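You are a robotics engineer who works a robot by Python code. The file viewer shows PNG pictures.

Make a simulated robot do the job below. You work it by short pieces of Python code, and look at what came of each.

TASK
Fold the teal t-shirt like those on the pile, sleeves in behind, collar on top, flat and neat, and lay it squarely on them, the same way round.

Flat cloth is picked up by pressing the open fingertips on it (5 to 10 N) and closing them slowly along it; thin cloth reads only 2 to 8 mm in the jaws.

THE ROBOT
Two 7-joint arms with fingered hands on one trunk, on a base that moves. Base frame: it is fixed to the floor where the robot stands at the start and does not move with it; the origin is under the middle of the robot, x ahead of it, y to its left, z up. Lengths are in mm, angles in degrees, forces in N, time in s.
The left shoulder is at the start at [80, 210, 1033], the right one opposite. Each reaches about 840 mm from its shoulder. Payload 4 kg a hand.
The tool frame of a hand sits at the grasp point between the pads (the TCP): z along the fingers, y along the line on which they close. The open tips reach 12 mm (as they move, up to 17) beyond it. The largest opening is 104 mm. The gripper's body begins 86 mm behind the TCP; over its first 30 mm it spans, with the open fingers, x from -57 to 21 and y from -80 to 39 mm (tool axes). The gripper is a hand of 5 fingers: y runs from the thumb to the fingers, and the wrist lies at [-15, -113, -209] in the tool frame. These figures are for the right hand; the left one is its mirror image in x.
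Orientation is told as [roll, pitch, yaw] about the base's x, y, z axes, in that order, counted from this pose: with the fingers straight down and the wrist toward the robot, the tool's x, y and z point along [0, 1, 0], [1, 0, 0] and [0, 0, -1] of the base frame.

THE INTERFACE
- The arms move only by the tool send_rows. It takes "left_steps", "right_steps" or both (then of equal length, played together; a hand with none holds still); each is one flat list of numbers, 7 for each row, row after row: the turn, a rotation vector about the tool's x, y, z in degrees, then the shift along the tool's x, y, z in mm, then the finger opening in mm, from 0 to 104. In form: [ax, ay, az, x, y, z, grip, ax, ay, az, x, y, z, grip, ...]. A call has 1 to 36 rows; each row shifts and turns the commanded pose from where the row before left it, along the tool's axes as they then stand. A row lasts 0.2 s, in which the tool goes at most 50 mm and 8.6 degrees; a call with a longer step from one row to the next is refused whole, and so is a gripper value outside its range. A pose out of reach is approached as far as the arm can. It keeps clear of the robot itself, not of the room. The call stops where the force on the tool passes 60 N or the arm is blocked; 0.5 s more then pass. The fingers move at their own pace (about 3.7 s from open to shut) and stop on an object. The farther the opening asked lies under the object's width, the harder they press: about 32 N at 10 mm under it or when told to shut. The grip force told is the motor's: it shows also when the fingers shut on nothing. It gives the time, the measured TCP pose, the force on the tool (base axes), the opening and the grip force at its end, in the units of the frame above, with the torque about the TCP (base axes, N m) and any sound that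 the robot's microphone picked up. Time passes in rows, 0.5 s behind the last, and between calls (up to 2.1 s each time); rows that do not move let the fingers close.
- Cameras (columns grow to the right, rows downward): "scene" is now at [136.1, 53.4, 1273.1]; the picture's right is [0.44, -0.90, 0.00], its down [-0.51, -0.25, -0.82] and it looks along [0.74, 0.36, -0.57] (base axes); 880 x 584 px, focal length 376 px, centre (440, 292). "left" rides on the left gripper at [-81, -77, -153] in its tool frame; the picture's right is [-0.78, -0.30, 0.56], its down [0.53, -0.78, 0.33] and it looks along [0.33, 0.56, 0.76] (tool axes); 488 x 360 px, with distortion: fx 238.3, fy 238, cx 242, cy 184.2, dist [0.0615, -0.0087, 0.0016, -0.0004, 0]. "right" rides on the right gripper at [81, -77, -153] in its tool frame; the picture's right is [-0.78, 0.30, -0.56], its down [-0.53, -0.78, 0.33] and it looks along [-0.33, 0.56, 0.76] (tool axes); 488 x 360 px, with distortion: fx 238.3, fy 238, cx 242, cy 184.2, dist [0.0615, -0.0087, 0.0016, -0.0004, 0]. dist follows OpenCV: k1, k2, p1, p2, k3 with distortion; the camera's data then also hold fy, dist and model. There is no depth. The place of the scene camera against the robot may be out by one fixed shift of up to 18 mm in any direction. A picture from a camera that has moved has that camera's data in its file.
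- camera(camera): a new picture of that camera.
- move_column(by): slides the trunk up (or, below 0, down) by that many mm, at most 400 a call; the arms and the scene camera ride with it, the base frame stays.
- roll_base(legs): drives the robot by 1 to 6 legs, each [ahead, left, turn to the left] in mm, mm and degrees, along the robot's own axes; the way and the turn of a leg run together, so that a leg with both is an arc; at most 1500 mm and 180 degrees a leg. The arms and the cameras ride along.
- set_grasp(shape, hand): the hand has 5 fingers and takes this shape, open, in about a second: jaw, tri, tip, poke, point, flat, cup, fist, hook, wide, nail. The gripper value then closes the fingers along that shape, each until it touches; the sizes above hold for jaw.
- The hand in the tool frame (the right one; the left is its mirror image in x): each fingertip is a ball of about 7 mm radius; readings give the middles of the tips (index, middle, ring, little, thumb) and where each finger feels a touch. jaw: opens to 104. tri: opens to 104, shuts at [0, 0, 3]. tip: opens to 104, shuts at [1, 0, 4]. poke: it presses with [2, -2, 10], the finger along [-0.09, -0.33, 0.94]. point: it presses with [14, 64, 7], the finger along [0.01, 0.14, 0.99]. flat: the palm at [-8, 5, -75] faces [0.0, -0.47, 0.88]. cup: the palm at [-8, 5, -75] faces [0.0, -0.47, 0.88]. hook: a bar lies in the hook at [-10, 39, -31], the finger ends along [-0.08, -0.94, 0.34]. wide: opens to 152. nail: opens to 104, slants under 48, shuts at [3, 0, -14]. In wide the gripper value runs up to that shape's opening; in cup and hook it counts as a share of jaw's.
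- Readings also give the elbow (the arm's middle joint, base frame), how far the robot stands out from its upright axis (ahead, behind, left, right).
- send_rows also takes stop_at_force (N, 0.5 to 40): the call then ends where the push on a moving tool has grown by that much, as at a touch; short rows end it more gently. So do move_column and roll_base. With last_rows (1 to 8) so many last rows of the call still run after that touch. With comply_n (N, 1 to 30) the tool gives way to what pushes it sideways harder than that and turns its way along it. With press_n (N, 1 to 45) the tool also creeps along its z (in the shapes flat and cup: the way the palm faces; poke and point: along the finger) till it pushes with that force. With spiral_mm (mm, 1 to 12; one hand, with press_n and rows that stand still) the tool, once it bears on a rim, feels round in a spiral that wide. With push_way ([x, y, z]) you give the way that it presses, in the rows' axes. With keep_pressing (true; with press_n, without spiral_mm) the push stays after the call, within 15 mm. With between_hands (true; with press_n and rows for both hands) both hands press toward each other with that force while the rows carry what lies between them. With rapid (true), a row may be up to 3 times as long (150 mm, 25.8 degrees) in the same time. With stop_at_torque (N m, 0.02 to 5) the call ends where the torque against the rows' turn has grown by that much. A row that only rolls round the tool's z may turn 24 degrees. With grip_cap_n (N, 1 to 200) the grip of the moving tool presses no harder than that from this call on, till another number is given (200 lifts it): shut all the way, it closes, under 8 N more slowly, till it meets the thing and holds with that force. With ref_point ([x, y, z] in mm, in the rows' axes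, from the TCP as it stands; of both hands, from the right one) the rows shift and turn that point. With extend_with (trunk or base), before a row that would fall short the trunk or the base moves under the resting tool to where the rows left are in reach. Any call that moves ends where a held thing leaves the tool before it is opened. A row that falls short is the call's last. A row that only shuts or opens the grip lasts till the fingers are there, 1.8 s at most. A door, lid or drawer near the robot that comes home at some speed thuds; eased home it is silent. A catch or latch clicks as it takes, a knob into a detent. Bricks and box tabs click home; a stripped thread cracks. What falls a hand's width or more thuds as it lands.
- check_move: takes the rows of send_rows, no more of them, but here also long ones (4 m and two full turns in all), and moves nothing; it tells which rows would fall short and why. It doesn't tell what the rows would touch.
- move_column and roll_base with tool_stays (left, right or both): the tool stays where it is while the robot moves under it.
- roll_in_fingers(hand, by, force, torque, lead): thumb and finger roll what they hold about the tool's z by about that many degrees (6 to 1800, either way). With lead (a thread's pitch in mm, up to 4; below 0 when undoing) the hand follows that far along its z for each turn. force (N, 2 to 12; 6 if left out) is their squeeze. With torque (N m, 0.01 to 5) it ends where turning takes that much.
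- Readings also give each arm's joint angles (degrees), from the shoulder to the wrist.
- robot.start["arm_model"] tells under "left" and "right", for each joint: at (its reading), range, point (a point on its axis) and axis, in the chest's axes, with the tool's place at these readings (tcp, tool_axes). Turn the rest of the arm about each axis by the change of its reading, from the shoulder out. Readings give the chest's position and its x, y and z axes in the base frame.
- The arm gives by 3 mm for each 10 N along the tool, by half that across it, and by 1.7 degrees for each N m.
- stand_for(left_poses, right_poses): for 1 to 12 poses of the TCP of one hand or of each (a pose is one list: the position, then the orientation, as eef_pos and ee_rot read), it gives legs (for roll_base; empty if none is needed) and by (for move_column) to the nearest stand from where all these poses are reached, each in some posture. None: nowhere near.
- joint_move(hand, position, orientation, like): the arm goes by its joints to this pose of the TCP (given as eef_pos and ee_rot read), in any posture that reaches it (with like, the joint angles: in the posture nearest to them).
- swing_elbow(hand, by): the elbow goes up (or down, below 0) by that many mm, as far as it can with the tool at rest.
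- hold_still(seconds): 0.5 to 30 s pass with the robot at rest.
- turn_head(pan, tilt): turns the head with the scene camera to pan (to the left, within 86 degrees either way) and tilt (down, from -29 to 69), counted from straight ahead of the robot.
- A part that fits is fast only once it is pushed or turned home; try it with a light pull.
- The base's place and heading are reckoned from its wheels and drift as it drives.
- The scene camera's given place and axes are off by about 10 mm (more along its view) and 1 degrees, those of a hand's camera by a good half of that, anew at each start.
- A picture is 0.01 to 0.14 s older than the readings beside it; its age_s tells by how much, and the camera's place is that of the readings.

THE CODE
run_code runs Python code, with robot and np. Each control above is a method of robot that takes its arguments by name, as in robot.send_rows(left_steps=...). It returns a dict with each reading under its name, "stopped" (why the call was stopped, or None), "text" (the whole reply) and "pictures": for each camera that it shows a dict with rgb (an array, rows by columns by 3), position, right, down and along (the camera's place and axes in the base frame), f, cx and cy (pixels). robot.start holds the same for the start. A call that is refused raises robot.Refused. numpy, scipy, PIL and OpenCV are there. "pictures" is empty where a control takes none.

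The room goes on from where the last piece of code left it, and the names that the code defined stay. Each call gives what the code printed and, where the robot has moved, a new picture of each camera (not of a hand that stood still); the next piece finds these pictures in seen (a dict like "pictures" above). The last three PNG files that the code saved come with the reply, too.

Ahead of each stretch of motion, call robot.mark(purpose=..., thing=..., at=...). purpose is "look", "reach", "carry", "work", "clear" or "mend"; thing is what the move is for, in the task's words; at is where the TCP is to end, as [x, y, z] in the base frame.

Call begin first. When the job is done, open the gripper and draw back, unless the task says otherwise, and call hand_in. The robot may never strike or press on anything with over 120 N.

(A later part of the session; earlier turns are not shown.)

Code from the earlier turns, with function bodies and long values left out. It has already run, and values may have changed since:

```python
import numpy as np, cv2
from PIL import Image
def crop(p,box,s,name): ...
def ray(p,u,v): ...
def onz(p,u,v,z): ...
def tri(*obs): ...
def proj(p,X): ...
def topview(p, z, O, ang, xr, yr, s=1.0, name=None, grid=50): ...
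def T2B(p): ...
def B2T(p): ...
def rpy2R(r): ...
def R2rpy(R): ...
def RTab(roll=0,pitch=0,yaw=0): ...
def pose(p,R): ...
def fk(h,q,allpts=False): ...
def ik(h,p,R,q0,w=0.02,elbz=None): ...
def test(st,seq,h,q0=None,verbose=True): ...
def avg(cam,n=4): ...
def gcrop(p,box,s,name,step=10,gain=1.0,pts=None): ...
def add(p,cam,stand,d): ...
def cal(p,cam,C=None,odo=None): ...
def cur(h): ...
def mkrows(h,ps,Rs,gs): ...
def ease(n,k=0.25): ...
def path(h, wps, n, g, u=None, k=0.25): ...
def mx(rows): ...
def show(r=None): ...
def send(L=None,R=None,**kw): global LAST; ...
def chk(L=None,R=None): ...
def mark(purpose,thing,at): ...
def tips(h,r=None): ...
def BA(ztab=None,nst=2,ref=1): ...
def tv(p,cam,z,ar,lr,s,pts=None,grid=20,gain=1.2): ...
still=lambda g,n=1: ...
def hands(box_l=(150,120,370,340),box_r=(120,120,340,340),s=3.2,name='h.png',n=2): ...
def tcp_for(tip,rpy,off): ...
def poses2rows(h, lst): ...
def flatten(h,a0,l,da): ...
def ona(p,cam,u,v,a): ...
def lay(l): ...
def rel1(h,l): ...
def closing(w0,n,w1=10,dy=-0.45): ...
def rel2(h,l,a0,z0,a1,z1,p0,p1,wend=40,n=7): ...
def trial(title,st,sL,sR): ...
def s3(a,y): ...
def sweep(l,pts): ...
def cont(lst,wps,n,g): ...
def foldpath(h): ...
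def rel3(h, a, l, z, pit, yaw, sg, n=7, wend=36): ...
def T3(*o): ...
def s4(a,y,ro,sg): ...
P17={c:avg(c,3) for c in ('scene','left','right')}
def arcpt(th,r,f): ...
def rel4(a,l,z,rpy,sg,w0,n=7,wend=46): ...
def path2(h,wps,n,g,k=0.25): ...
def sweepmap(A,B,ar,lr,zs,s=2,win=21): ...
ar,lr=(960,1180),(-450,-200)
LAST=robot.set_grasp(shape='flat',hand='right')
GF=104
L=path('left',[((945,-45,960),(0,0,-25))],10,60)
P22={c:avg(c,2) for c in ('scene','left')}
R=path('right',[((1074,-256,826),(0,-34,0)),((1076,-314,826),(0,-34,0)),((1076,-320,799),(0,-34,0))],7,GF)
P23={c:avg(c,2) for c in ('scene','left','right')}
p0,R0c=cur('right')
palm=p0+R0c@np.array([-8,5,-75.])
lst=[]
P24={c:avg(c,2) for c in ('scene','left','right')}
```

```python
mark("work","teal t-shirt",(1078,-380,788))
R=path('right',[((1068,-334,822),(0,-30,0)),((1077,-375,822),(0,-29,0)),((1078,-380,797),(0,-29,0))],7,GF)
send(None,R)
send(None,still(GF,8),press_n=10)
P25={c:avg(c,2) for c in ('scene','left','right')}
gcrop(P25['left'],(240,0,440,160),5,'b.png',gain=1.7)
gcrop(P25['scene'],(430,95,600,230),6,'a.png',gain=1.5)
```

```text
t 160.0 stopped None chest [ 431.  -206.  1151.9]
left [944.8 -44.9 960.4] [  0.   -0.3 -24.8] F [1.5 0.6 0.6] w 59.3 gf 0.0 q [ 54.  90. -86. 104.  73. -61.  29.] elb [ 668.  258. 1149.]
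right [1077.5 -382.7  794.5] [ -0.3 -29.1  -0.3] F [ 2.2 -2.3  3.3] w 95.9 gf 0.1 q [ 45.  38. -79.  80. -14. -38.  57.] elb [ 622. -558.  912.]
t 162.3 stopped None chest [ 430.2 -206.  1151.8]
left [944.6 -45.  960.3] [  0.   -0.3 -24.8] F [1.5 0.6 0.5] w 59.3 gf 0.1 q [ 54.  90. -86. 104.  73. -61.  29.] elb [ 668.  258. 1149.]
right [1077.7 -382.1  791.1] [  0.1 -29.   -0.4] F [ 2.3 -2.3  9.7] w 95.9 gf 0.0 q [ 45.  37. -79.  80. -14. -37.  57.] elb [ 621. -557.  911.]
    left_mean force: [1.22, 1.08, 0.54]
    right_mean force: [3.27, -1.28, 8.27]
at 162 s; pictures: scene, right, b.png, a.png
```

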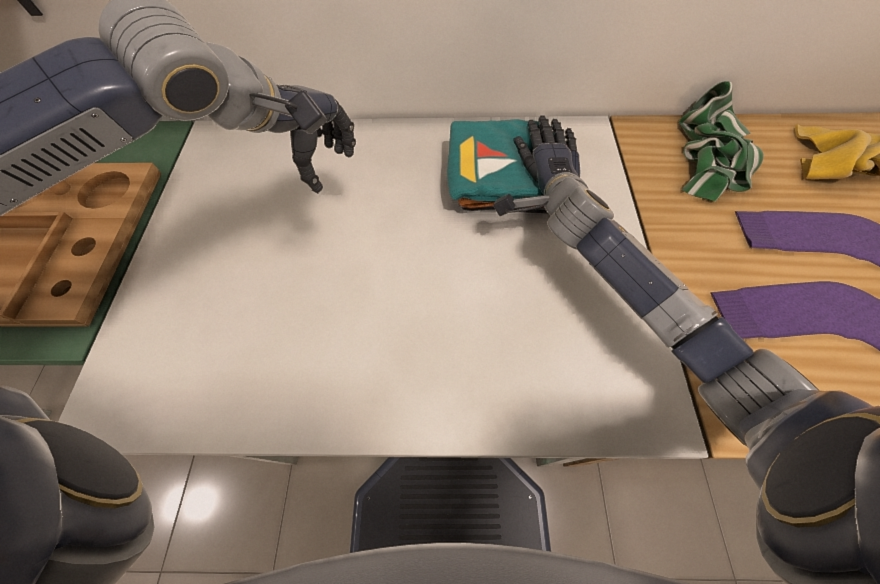

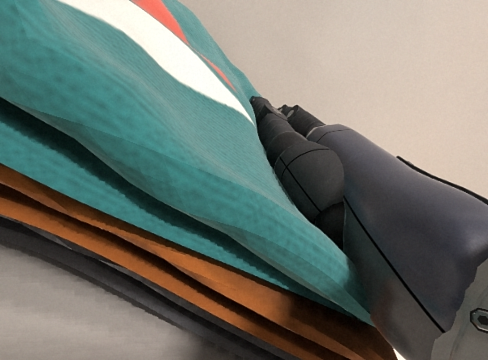

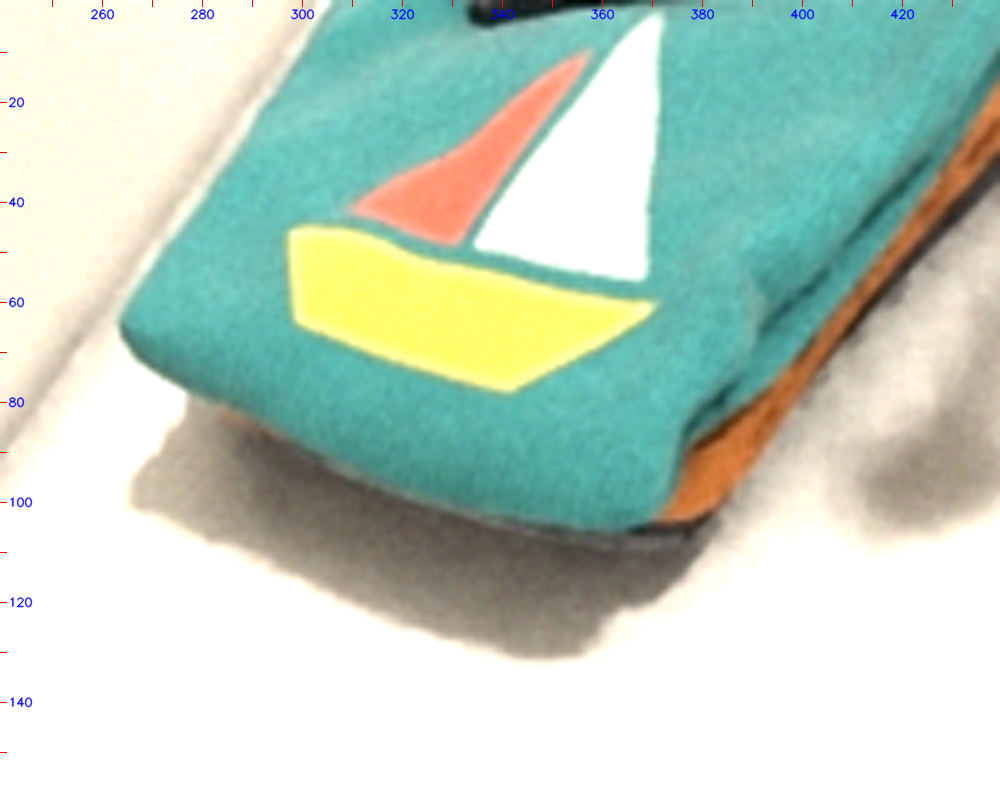

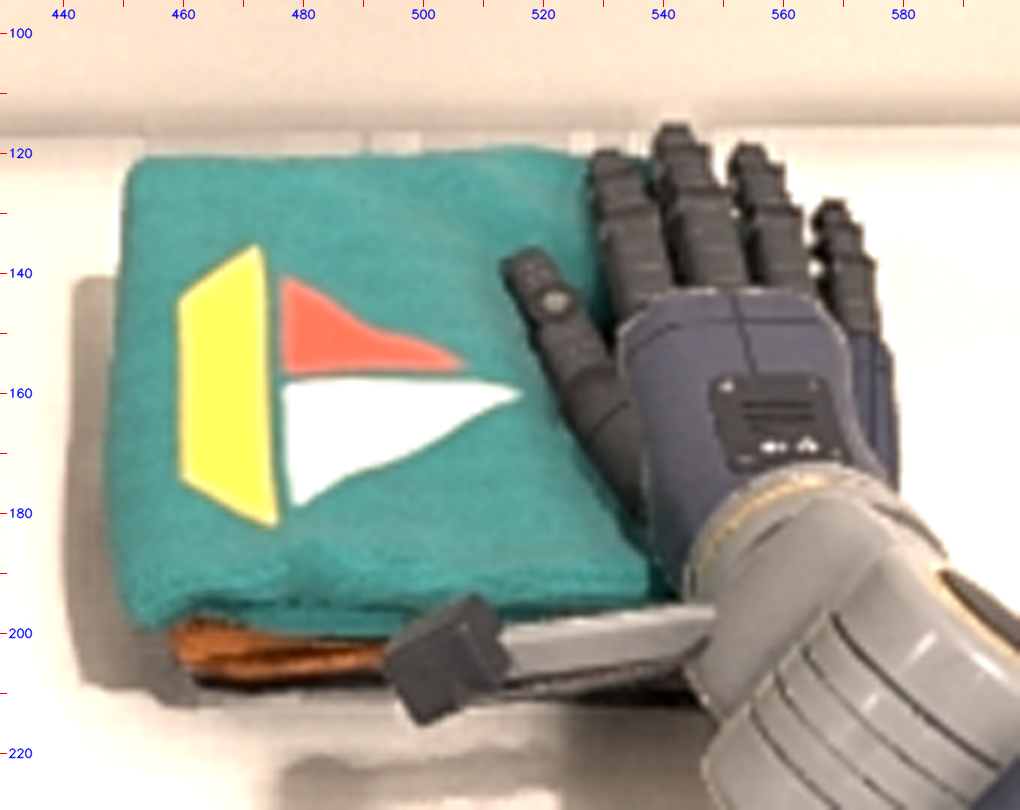

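```python
cs,cl=cal(P25['scene'],'scene'),cal(P25['left'],'left')
for nm,a,b in [('sail tip',(516.5,160),(371.5,1.5)),('red tip',(507,156),(358.5,9)),('hull far',(472.5,135),(297.3,45)),('hull near',(475.5,182.3),(371.5,60)),('hull bot far',(459,144.5),(298.7,64)),('hull bot near',(459.3,174),(341,78)),('white c',(476.7,158),(334,49)),('white near',(478.7,179),(369,55.7)),('far fold',(451.5,122),(263.5,65)),('near fold',(454,199),(367,105))]:
    print(nm,T3((cs,*a),(cl,*b)))
Z,Q=sweepmap(cs,cl,ar,lr,np.arange(825,900,1.5))
print('    ',list(range(-210,-351,-20)))
for a in range(1150,970,-20):
    print(a,' '.join(('%5.0f'%Z[int((ar[1]-a)*2),int((lr[1]-l)*2)] if Q[int((ar[1]-a)*2),int((lr[1]-l)*2)]>.7 else '    .') for l in range(-210,-351,-20)))
```

```text
sail tip (array([1053.6, -334.6,  862.2]), [0.3, 0.3])
red tip (array([1056.6, -317.1,  869.4]), [0.1, 0.1])
hull far (array([1105.5, -258.2,  874.3]), [0.2, 0.2])
hull near (array([1000.5, -259.1,  865. ]), [0.1, 0.1])
hull bot far (array([1082.4, -233. ,  873.6]), [0.2, 0.2])
hull bot near (array([1019.2, -231.9,  865.7]), [0.2, 0.2])
white c (array([1051.6, -263.3,  869.8]), [0.7, 0.7])
white near (array([1007.8, -264.8,  864.2]), [0.5, 0.5])
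far fold (array([1143.3, -220.9,  872.9]), [0.2, 0.2])
near fold (array([ 984.3, -222.2,  841.8]), [0.4, 0.4])
     [-210, -230, -250, -270, -290, -310, -330, -350]
1150   868   870   867   868   866   864     .     .
1130   858   860   878   879   878     .     .     .
1110     .     .   874   873     .     .     .     .
1090     .   873   874   874   868     .   856     .
1070     .   868   870   872   868   867     .   855
1050     .   866   868   868   873   866   864     .
1030     .   864   866   866   864   862     .     .
1010     .   864   864   866   866     .     .     .
990     .     .   867     .     .     .     .     .
at 162 s; pictures: none, as the robot has not moved
```

```python
mark("work","teal t-shirt",(1072,-250,792))
R=path('right',[((1077,-374,832),(0,-29,0)),((1073,-258,834),(0,-28,0)),((1072,-250,802),(0,-28,0))],9,GF)
send(None,R)
send(None,still(GF,10),press_n=16)
print(LAST['right_fingertips'], [B2T(t).round().tolist() for t in tips('right')])
```

```text
t 165.4 stopped None chest [ 431.3 -205.8 1152. ]
left [945.  -44.8 960.1] [  0.   -0.3 -24.8] F [0.3 1.  0.4] w 59.3 gf 0.0 q [ 54.  90. -86. 104.  73. -61.  29.] elb [ 668.  258. 1149.]
right [1071.7 -250.   797.5] [ -0.2 -28.3   0.3] F [ 0.9 -1.4  2.3] w 95.9 gf 0.0 q [ 20.  40. -73.  75. -21. -52.  70.] elb [ 678. -497.  917.]
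t 167.8 stopped None chest [ 429.5 -206.  1152.1]
left [944.4 -45.  960.4] [  0.   -0.3 -24.8] F [0.3 0.7 0.5] w 59.3 gf 0.0 q [ 54.  90. -86. 104.  73. -61.  29.] elb [ 668.  258. 1148.]
right [1071.9 -250.1  789.6] [  0.1 -28.4   0.4] F [ 1.  -3.7 16.5] w 95.9 gf 0.0 q [ 19.  39. -72.  74. -22. -50.  71.] elb [ 676. -495.  915.]
    left_mean force: [-0.09, 0.95, 0.47]
    right_mean force: [2.27, -1.94, 11.61]
[[11.9, 96.2, -24.2], [-11.1, 105.9, -20.0], [-32.7, 97.3, -23.6], [-55.1, 75.2, -37.6], [38.8, 56.2, -46.7]] [[1145.0, -238.0, 857.0], [1156.0, -261.0, 858.0], [1146.0, -282.0, 857.0], [1121.0, -305.0, 858.0], [1099.0, -211.0, 857.0]]
at 168 s; pictures: scene, right
```

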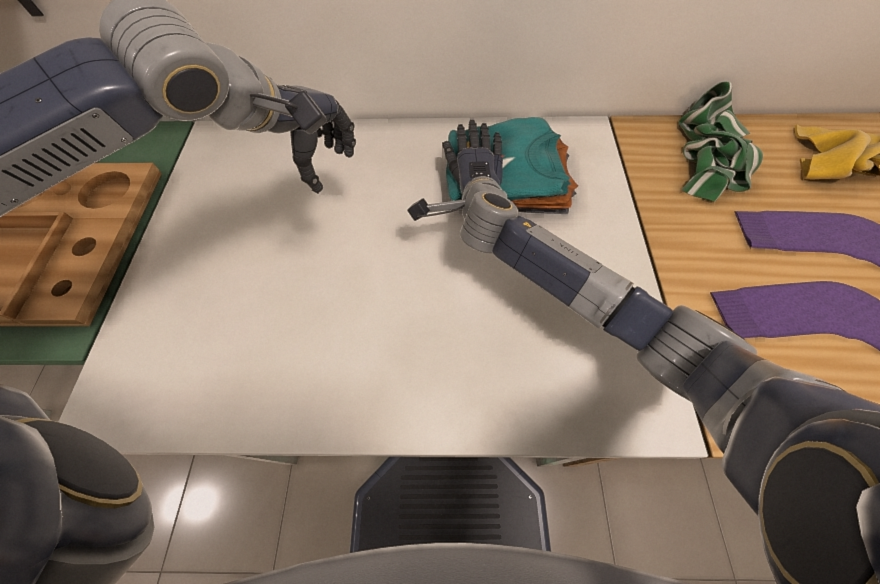

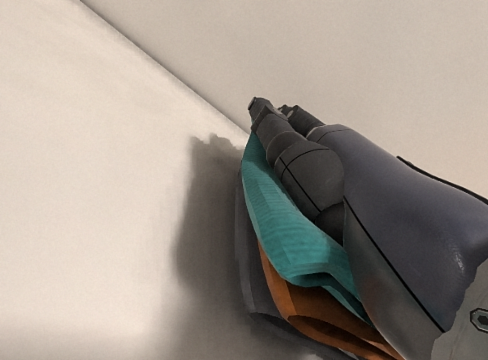

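```python
R=path('right',[((1070,-252,850),(0,-27,0)),((1030,-380,925),(0,-14,6)),((985,-520,950),(0,0,15))],13,GF,u=[0,.2,.62,1])
chk(None,R)
mark("clear","teal t-shirt",(985,-520,950))
send(None,R)
P26={c:avg(c,5) for c in ('scene','left','right')}
gcrop(P26['scene'],(430,95,600,230),7.5,'a.png',gain=1.5)
gcrop(P26['left'],(240,0,488,160),5,'b.png',gain=1.7)
gcrop(P26['right'],(0,0,288,260),4,'c.png',gain=1.3)
```

```text
R max (np.float64(43.3), np.float64(4.3))
every row is in reach
right fingertips at the last pose, as now bent (base frame): [[1176.0, -51.0, 967.0], [1197.0, -64.0, 963.0], [1204.0, -86.0, 967.0], [1199.0, -117.0, 981.0], [1128.0, -52.0, 990.0]]
t 171.5 stopped None chest [ 431.2 -206.8 1152.4]
left [945.  -45.5 960.3] [  0.   -0.2 -24.8] F [-0.   1.1 -0.1] w 59.3 gf 0.0 q [ 54.  90. -86. 104.  73. -61.  29.] elb [ 668.  258. 1149.]
right [ 983.1 -518.4  943.1] [-0.3  0.5 14.7] F [-0.   1.   1.5] w 95.9 gf 0.1 q [ 58.  62. -58.  90.  57. -82.   1.] elb [ 630. -647. 1003.]
at 172 s; pictures: scene, right, a.png, b.png, c.png
```

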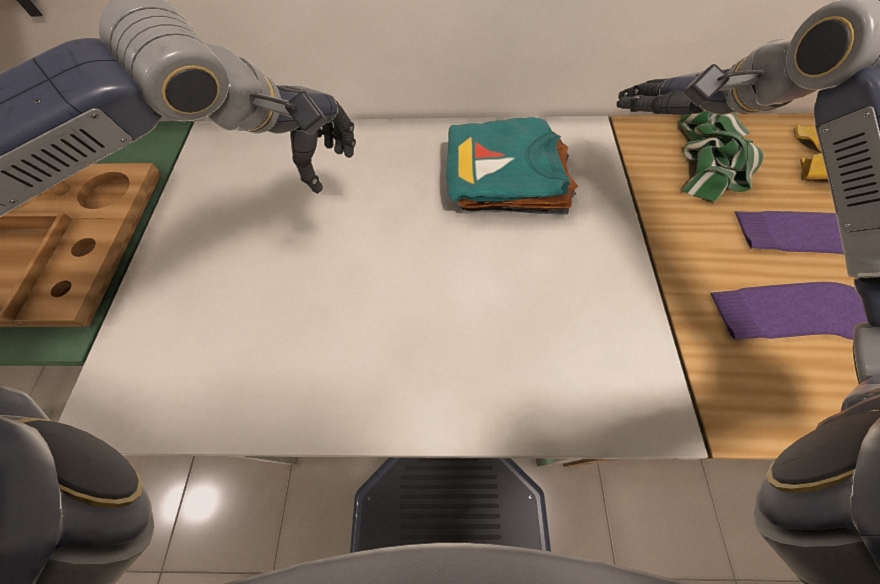

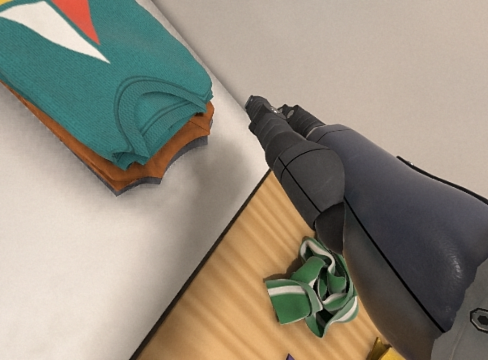

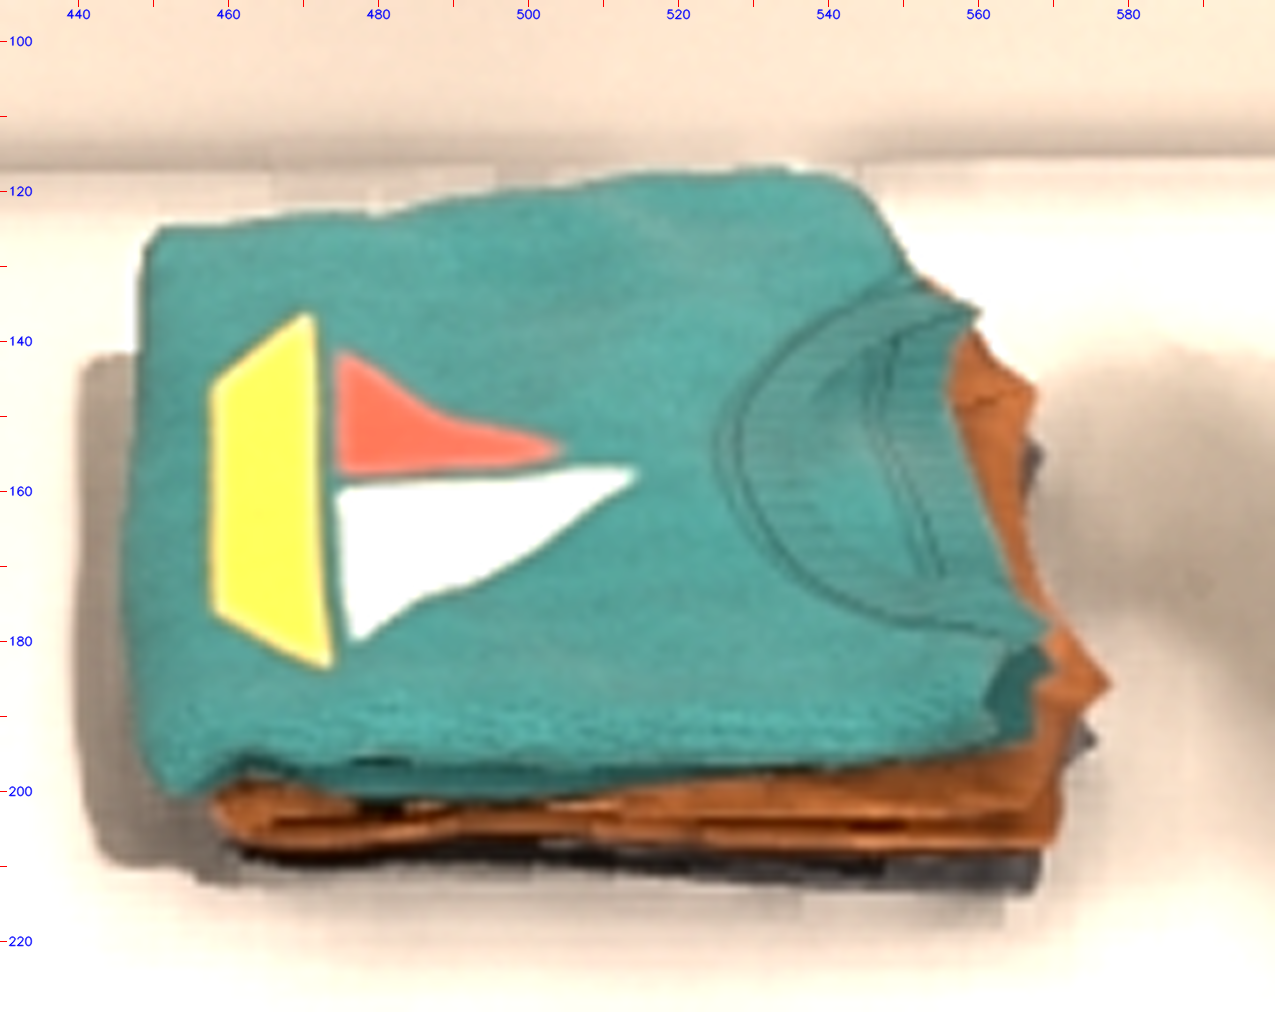

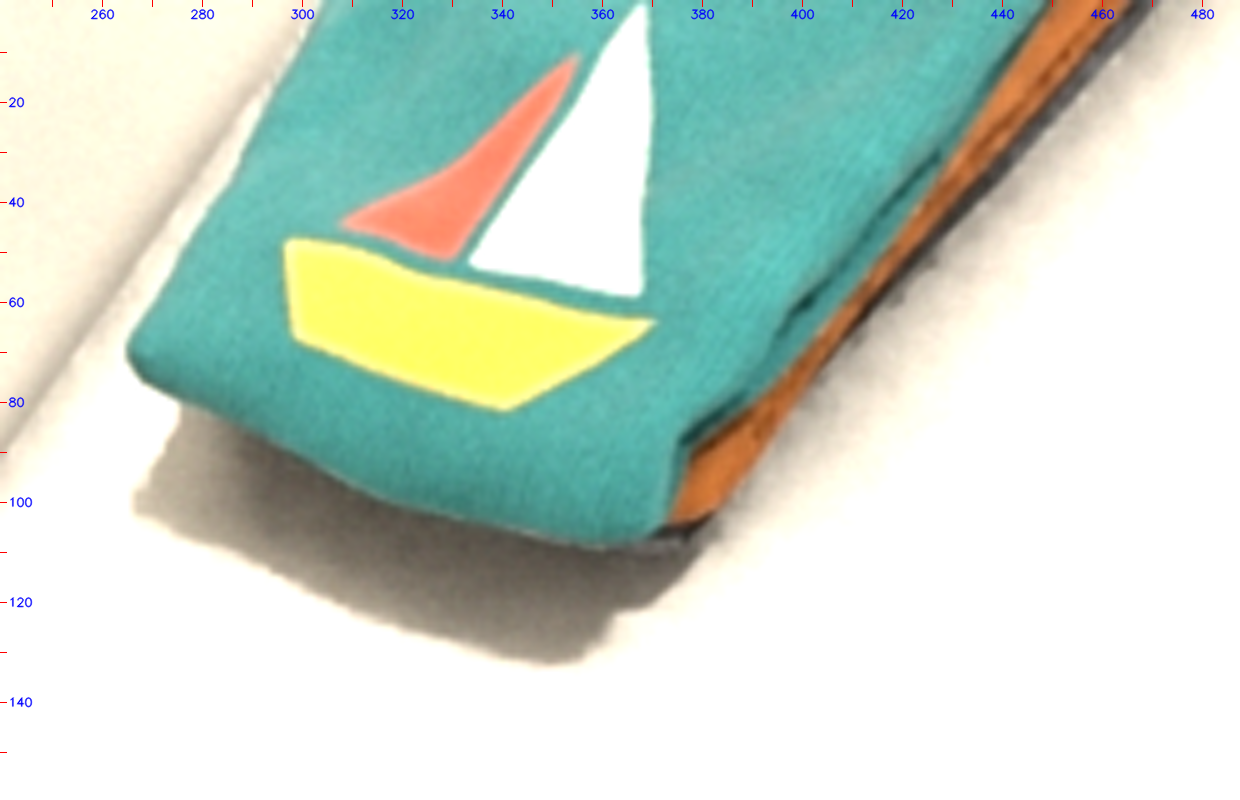

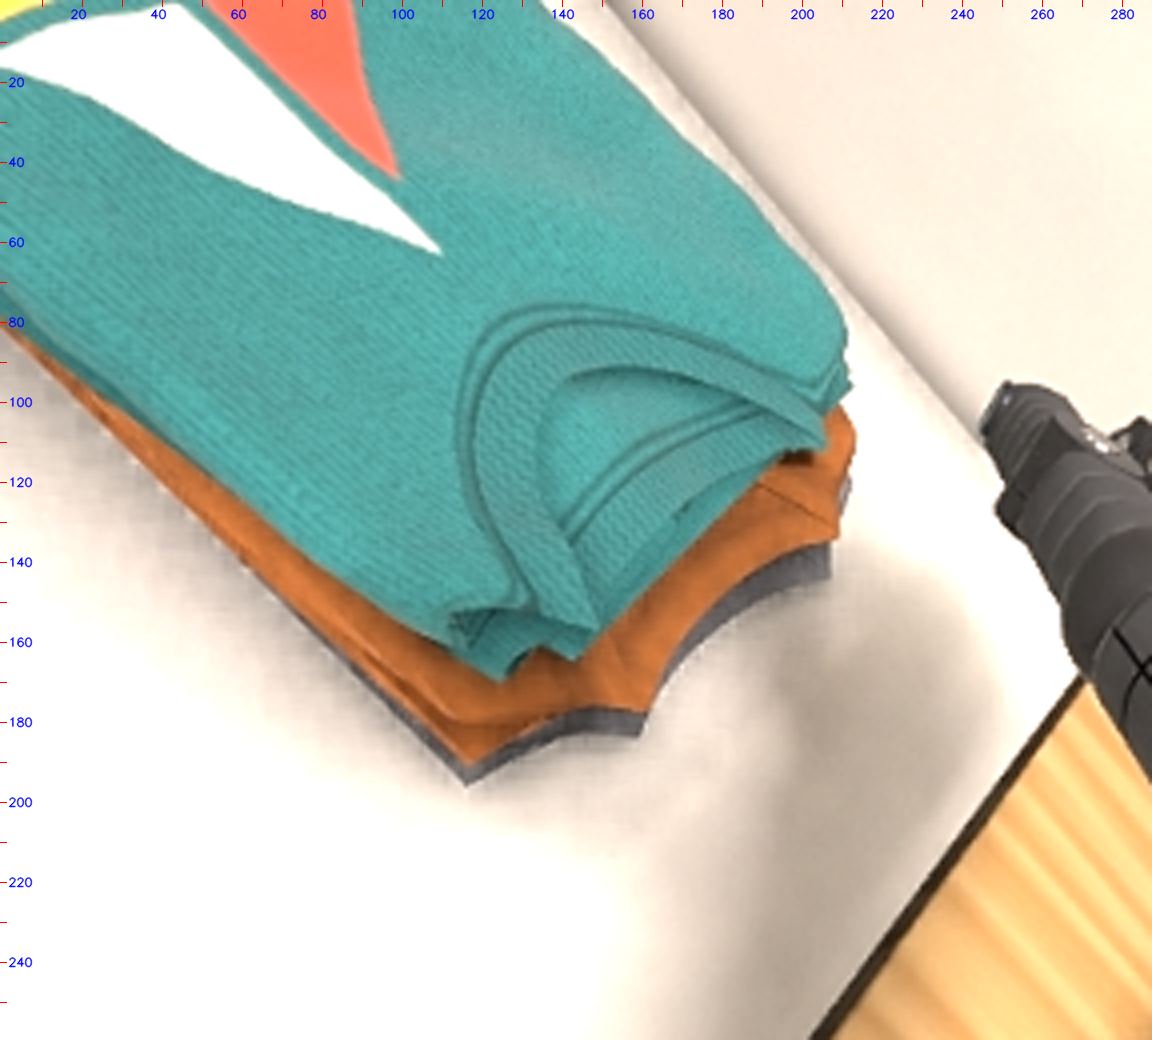

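```python
cs,cl,cr=cal(P26['scene'],'scene'),cal(P26['left'],'left'),cal(P26['right'],'right')
for nm,o in [('sail tip',[(cs,514.7,158),(cr,110.5,63.5)]),('red tip',[(cs,505,154.3),(cl,355.5,10),(cr,100,45)]),('hull far',[(cs,471.3,136),(cl,296.3,47.5)]),('hull near',[(cs,473.8,183.7),(cl,371,63.7)]),('hull bot far',[(cs,457.7,146),(cl,298.3,67.3)]),('hull bot near',[(cs,457.7,176.3),(cl,340.5,82)]),('far fold',[(cs,450,126),(cl,264.7,70)]),('near fold',[(cs,453,200.7),(cl,365,108)]),('far collar',[(cs,560.5,136),(cr,206,111.5)]),('near collar',[(cs,570,178.5),(cr,149.5,156.7)]),('far shoulder',[(cs,544,119.5),(cr,211,83)]),('near hem',[(cs,567,193),(cr,124.5,170)]),('orange tip n',[(cs,577.8,185.7),(cr,161.5,177.5)]),('orange tip f',[(cs,567.8,146),(cr,209,134)])]:
    print(nm,T3(*o))
for nm,B in(('L',cl),('R',cr)):
    Z,Q=sweepmap(cs,B,ar,lr,np.arange(825,900,1.5))
    print(nm,'   ',list(range(-220,-441,-20)))
    for a in range(1150,970,-20):
        print(a,' '.join(('%5.0f'%Z[int((ar[1]-a)*2),int((lr[1]-l)*2)] if Q[int((ar[1]-a)*2),int((lr[1]-l)*2)]>.7 else '    .') for l in range(-220,-441,-20)))
A_,L_=(940,1200),(-480,-190)
old=tv(P17['scene'],'scene',839,A_,L_,2.6,grid=0,gain=1)
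m=((old[...,0].astype(int)>old[...,2].astype(int)*2.2)&(old[...,0]>60)).astype(np.uint8)
cn=max(cv2.findContours(m,cv2.RETR_EXTERNAL,cv2.CHAIN_APPROX_NONE)[0],key=cv2.contourArea)
new=tv(P26['scene'],'scene',857,A_,L_,2.6,gain=1.3);raw=tv(P26['scene'],'scene',857,A_,L_,2.6,grid=0,gain=1)
m2=(raw[...,1].astype(int)>raw[...,0].astype(int)+15).astype(np.uint8)
c2=max(cv2.findContours(m2,cv2.RETR_EXTERNAL,cv2.CHAIN_APPROX_NONE)[0],key=cv2.contourArea)
for nm,c in(('orange',cn),('teal',c2)):
    (x,y),(w,h),an=cv2.minAreaRect(c);M=cv2.moments(c)
    print(nm,'centroid',round(A_[1]-M['m01']/M['m00']/2.6),round(L_[1]-M['m10']/M['m00']/2.6),'rect',round(w/2.6),round(h/2.6),round(an,1),'fill',round(M['m00']/w/h,2))
cv2.drawContours(new,[cn],-1,(255,0,255),1)
nr=tv(P26['right'],'right',857,A_,L_,2.6,gain=1.1);cv2.drawContours(nr,[cn],-1,(255,0,255),1)
Image.fromarray(np.hstack([new,nr])).save('a.png')
```

```text
sail tip (array([1053.4, -330.8,  868.6]), [0.4, 0.4])
red tip (array([1057.6, -313.5,  872.6]), [0.4, 0.5, 0.2])
hull far (array([1107.1, -256.8,  871.6]), [0.0, 0.0])
hull near (array([ 999.7, -256.7,  863.1]), [0.1, 0.1])
hull bot far (array([1083.4, -231.4,  870.1]), [0.3, 0.3])
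hull bot near (array([1019.2, -229.9,  861.5]), [0.1, 0.1])
far fold (array([1143.3, -218.6,  865.3]), [0.2, 0.2])
near fold (array([ 986.8, -221.3,  836.1]), [0.1, 0.1])
far collar (array([1114.9, -422.5,  861.3]), [0.1, 0.1])
near collar (array([1012.7, -423.9,  858.3]), [0.3, 0.3])
far shoulder (array([1157.2, -397.2,  863.5]), [0.4, 0.4])
near hem (array([ 988.5, -417.8,  848.6]), [0.1, 0.1])
orange tip n (array([1017.5, -445.9,  834.3]), [0.4, 0.4])
orange tip f (array([1116.8, -444. ,  834.7]), [1.1, 1.1])
L     [-220, -240, -260, -280, -300, -320, -340, -360, -380, -400, -420, -440]
1150   866   867   862   867   867     .     .     .     .     .     .     .
1130   858   874   874   870   879     .     .     .     .     .     .     .
1110     .   873   873     .     .     .     .     .     .     .     .     .
1090     .   873   873   868   858     .     .     .     .     .     .     .
1070   867   867   870   868   868     .     .     .     .     .     .     .
1050   864   864   867   872   872   868     .     .     .     .     .     .
1030   862   862   867   866   864   864     .     .     .     .     .     .
1010   864   861   864   866   864     .     .     .     .     .     .     .
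990     .   867   864     .     .     .     .     .     .     .     .     .
R     [-220, -240, -260, -280, -300, -320, -340, -360, -380, -400, -420, -440]
1150     .     .     .     .   870   868   870   867   866     .   898     .
1130     .     .     .     .   878   891   884     .     .     .     .   832
1110     .   834     .     .     .   897   898     .   862   856     .     .
1090   837   837     .     .     .     .     .   866   861     .     .     .
1070   838     .     .   868   872   868     .     .     .     .     .     .
1050   842   837   870   868   868   870   868     .     .     .   850     .
1030     .     .     .   866   868   870     .   864     .     .     .     .
1010     .   849     .   870   872     .     .     .   864   867     .     .
990     .     .     .     .     .     .     .     .     .   867     .     .
orange centroid 1060 -331 rect 196 217 88.5 fill 0.89
teal centroid 1067 -314 rect 207 212 89.8 fill 0.88
at 172 s; pictures: a.png
```

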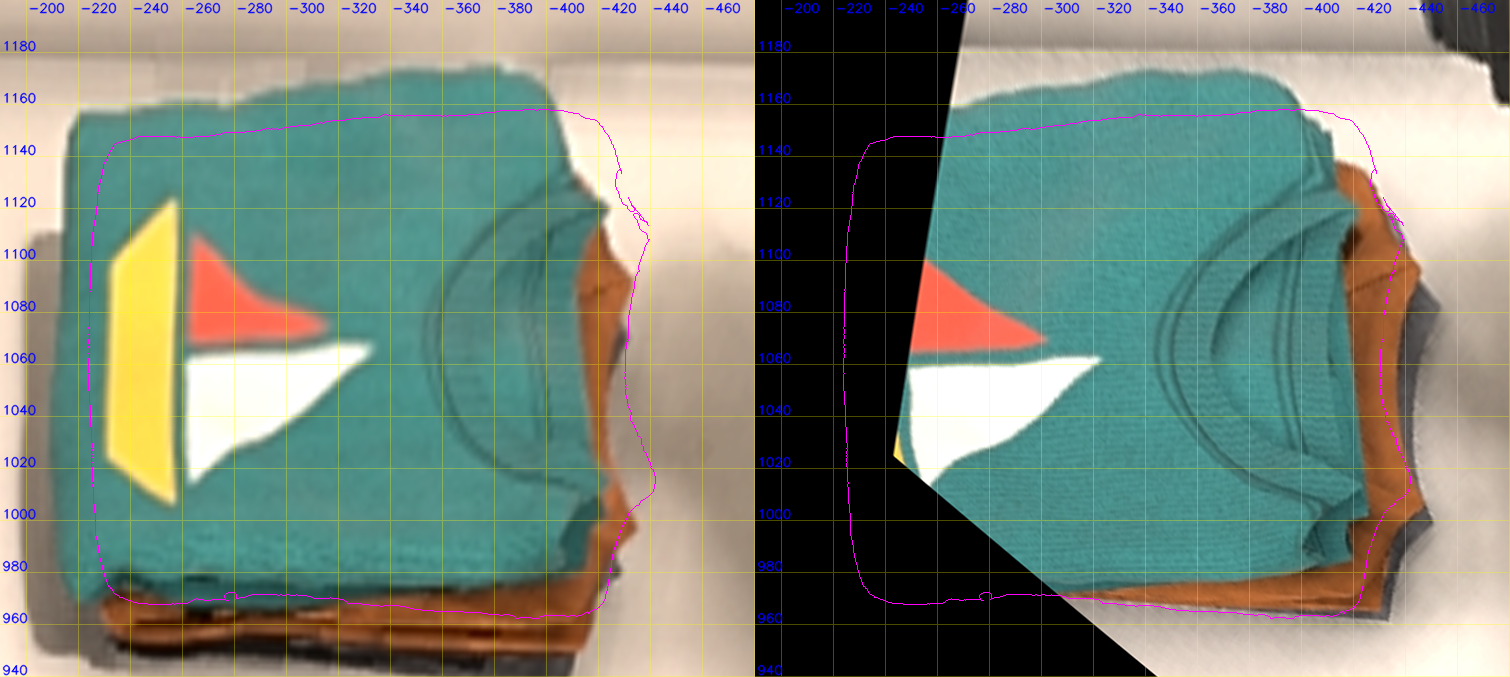

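```python
R=path('right',[((1040,-420,895),(0,-16,6)),((1076,-345,842),(0,-28,0)),((1078,-338,800),(0,-28.5,0))],11,GF)
chk(None,R)
mark("work","teal t-shirt",(1078,-360,792))
send(None,R)
rows=still(GF,5)+sum([[0,0,0,-d,0,0,GF] for d in (1.5,2.5,3,3,3,3,3,2,1)],[])+still(GF,1)
send(None,rows,press_n=7)
P27={c:avg(c,2) for c in ('scene','left','right')}
gcrop(P27['left'],(240,0,440,160),5,'b.png',gain=1.7)
gcrop(P27['scene'],(430,95,600,230),6,'a.png',gain=1.5)
```

```text
R max (np.float64(34.3), np.float64(4.6))
every row is in reach
right fingertips at the last pose, as now bent (base frame): [[1190.0, 123.0, 869.0], [1209.0, 106.0, 869.0], [1209.0, 82.0, 869.0], [1194.0, 52.0, 869.0], [1137.0, 133.0, 869.0]]
t 174.9 stopped None chest [ 431.2 -206.  1152. ]
left [945.  -44.9 960.1] [  0.   -0.3 -24.8] F [-0.3  1.3 -0.2] w 59.3 gf 0.0 q [ 54.  90. -86. 104.  73. -61.  29.] elb [ 668.  258. 1149.]
right [1080.  -337.7  801.4] [  0.  -28.8  -0. ] F [-0.6 -1.3  2.6] w 95.9 gf 0.0 q [ 33.  32. -66.  80. -17. -41.  52.] elb [ 627. -515.  894.]
t 178.6 stopped None chest [ 430.7 -205.7 1152.1]
left [944.8 -44.7 960.2] [  0.   -0.3 -24.8] F [-0.4  1.2 -0.1] w 59.3 gf 0.1 q [ 54.  90. -86. 104.  73. -61.  29.] elb [ 668.  258. 1149.]
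right [1079.2 -359.   792.1] [  0.1 -28.9  -0. ] F [ 0.6 -0.1  5.7] w 0.0 gf 0.0 q [ 37.  31. -66.  79. -15. -37.  49.] elb [ 615. -520.  891.]
at 181 s; pictures: scene, right, b.png, a.png
```

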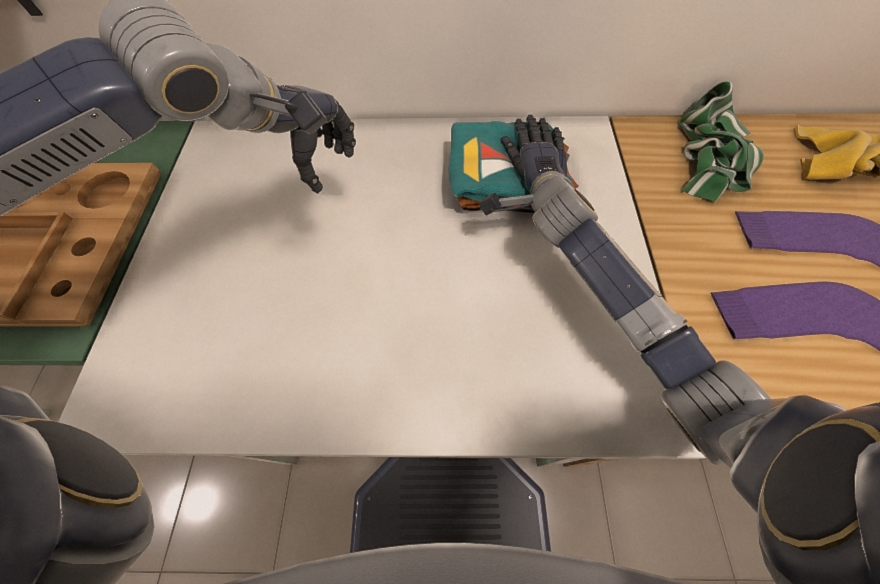

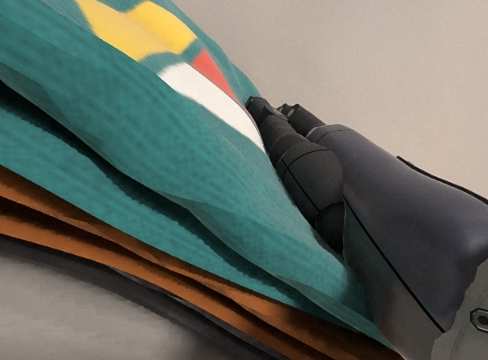

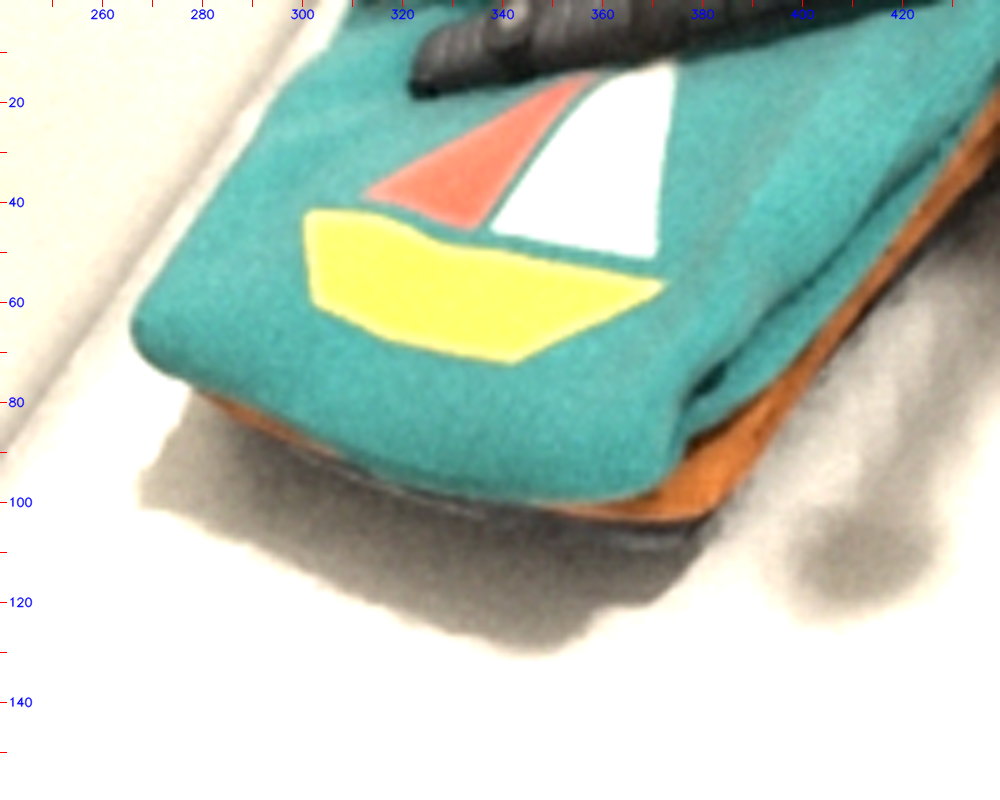

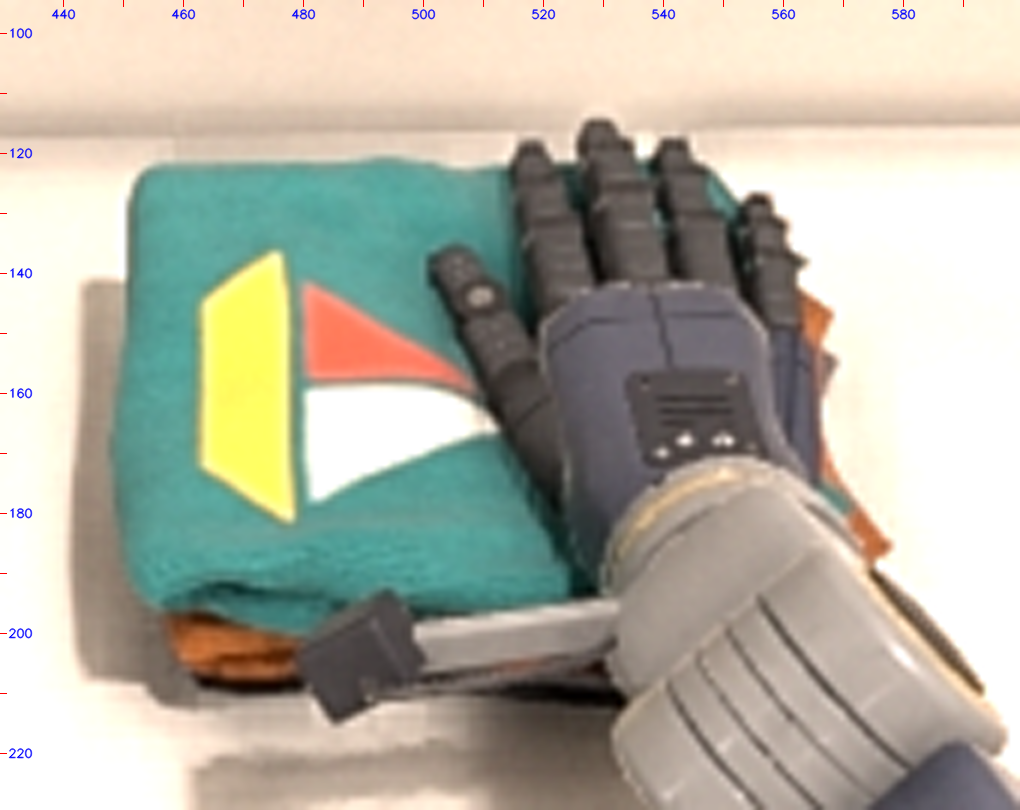

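```python
R=path('right',[((1078,-360,850),(0,-28,0)),((1035,-440,915),(0,-14,6)),((985,-520,945),(0,0,15))],11,GF,u=[0,.25,.65,1])
chk(None,R)
mark("clear","teal t-shirt",(985,-520,945))
send(None,R)
P28={c:avg(c,5) for c in ('scene','left','right')}
gcrop(P28['scene'],(430,95,600,230),7.5,'a.png',gain=1.5)
gcrop(P28['left'],(240,0,488,160),5,'b.png',gain=1.7)
gcrop(P28['right'],(0,0,288,260),4,'c.png',gain=1.3)
```

```text
R max (np.float64(38.2), np.float64(5.5))
every row is in reach
right fingertips at the last pose, as now bent (base frame): [[1178.0, -52.0, 967.0], [1199.0, -65.0, 962.0], [1205.0, -87.0, 967.0], [1202.0, -118.0, 979.0], [1129.0, -52.0, 990.0]]
t 187.1 stopped None chest [ 431.2 -206.8 1152. ]
left [945.  -45.5 960.3] [  0.   -0.2 -24.8] F [ 0.   1.9 -0.2] w 59.3 gf 0.1 q [ 54.  90. -86. 104.  73. -61.  29.] elb [ 668.  258. 1149.]
right [ 985.3 -520.6  942.9] [ 0.2  0.2 14.9] F [-0.2 -0.2  1.2] w 95.9 gf 0.1 q [ 59.  63. -58.  90.  58. -81.   0.] elb [ 630. -648. 1005.]
at 187 s; pictures: scene, right, a.png, b.png, c.png
```

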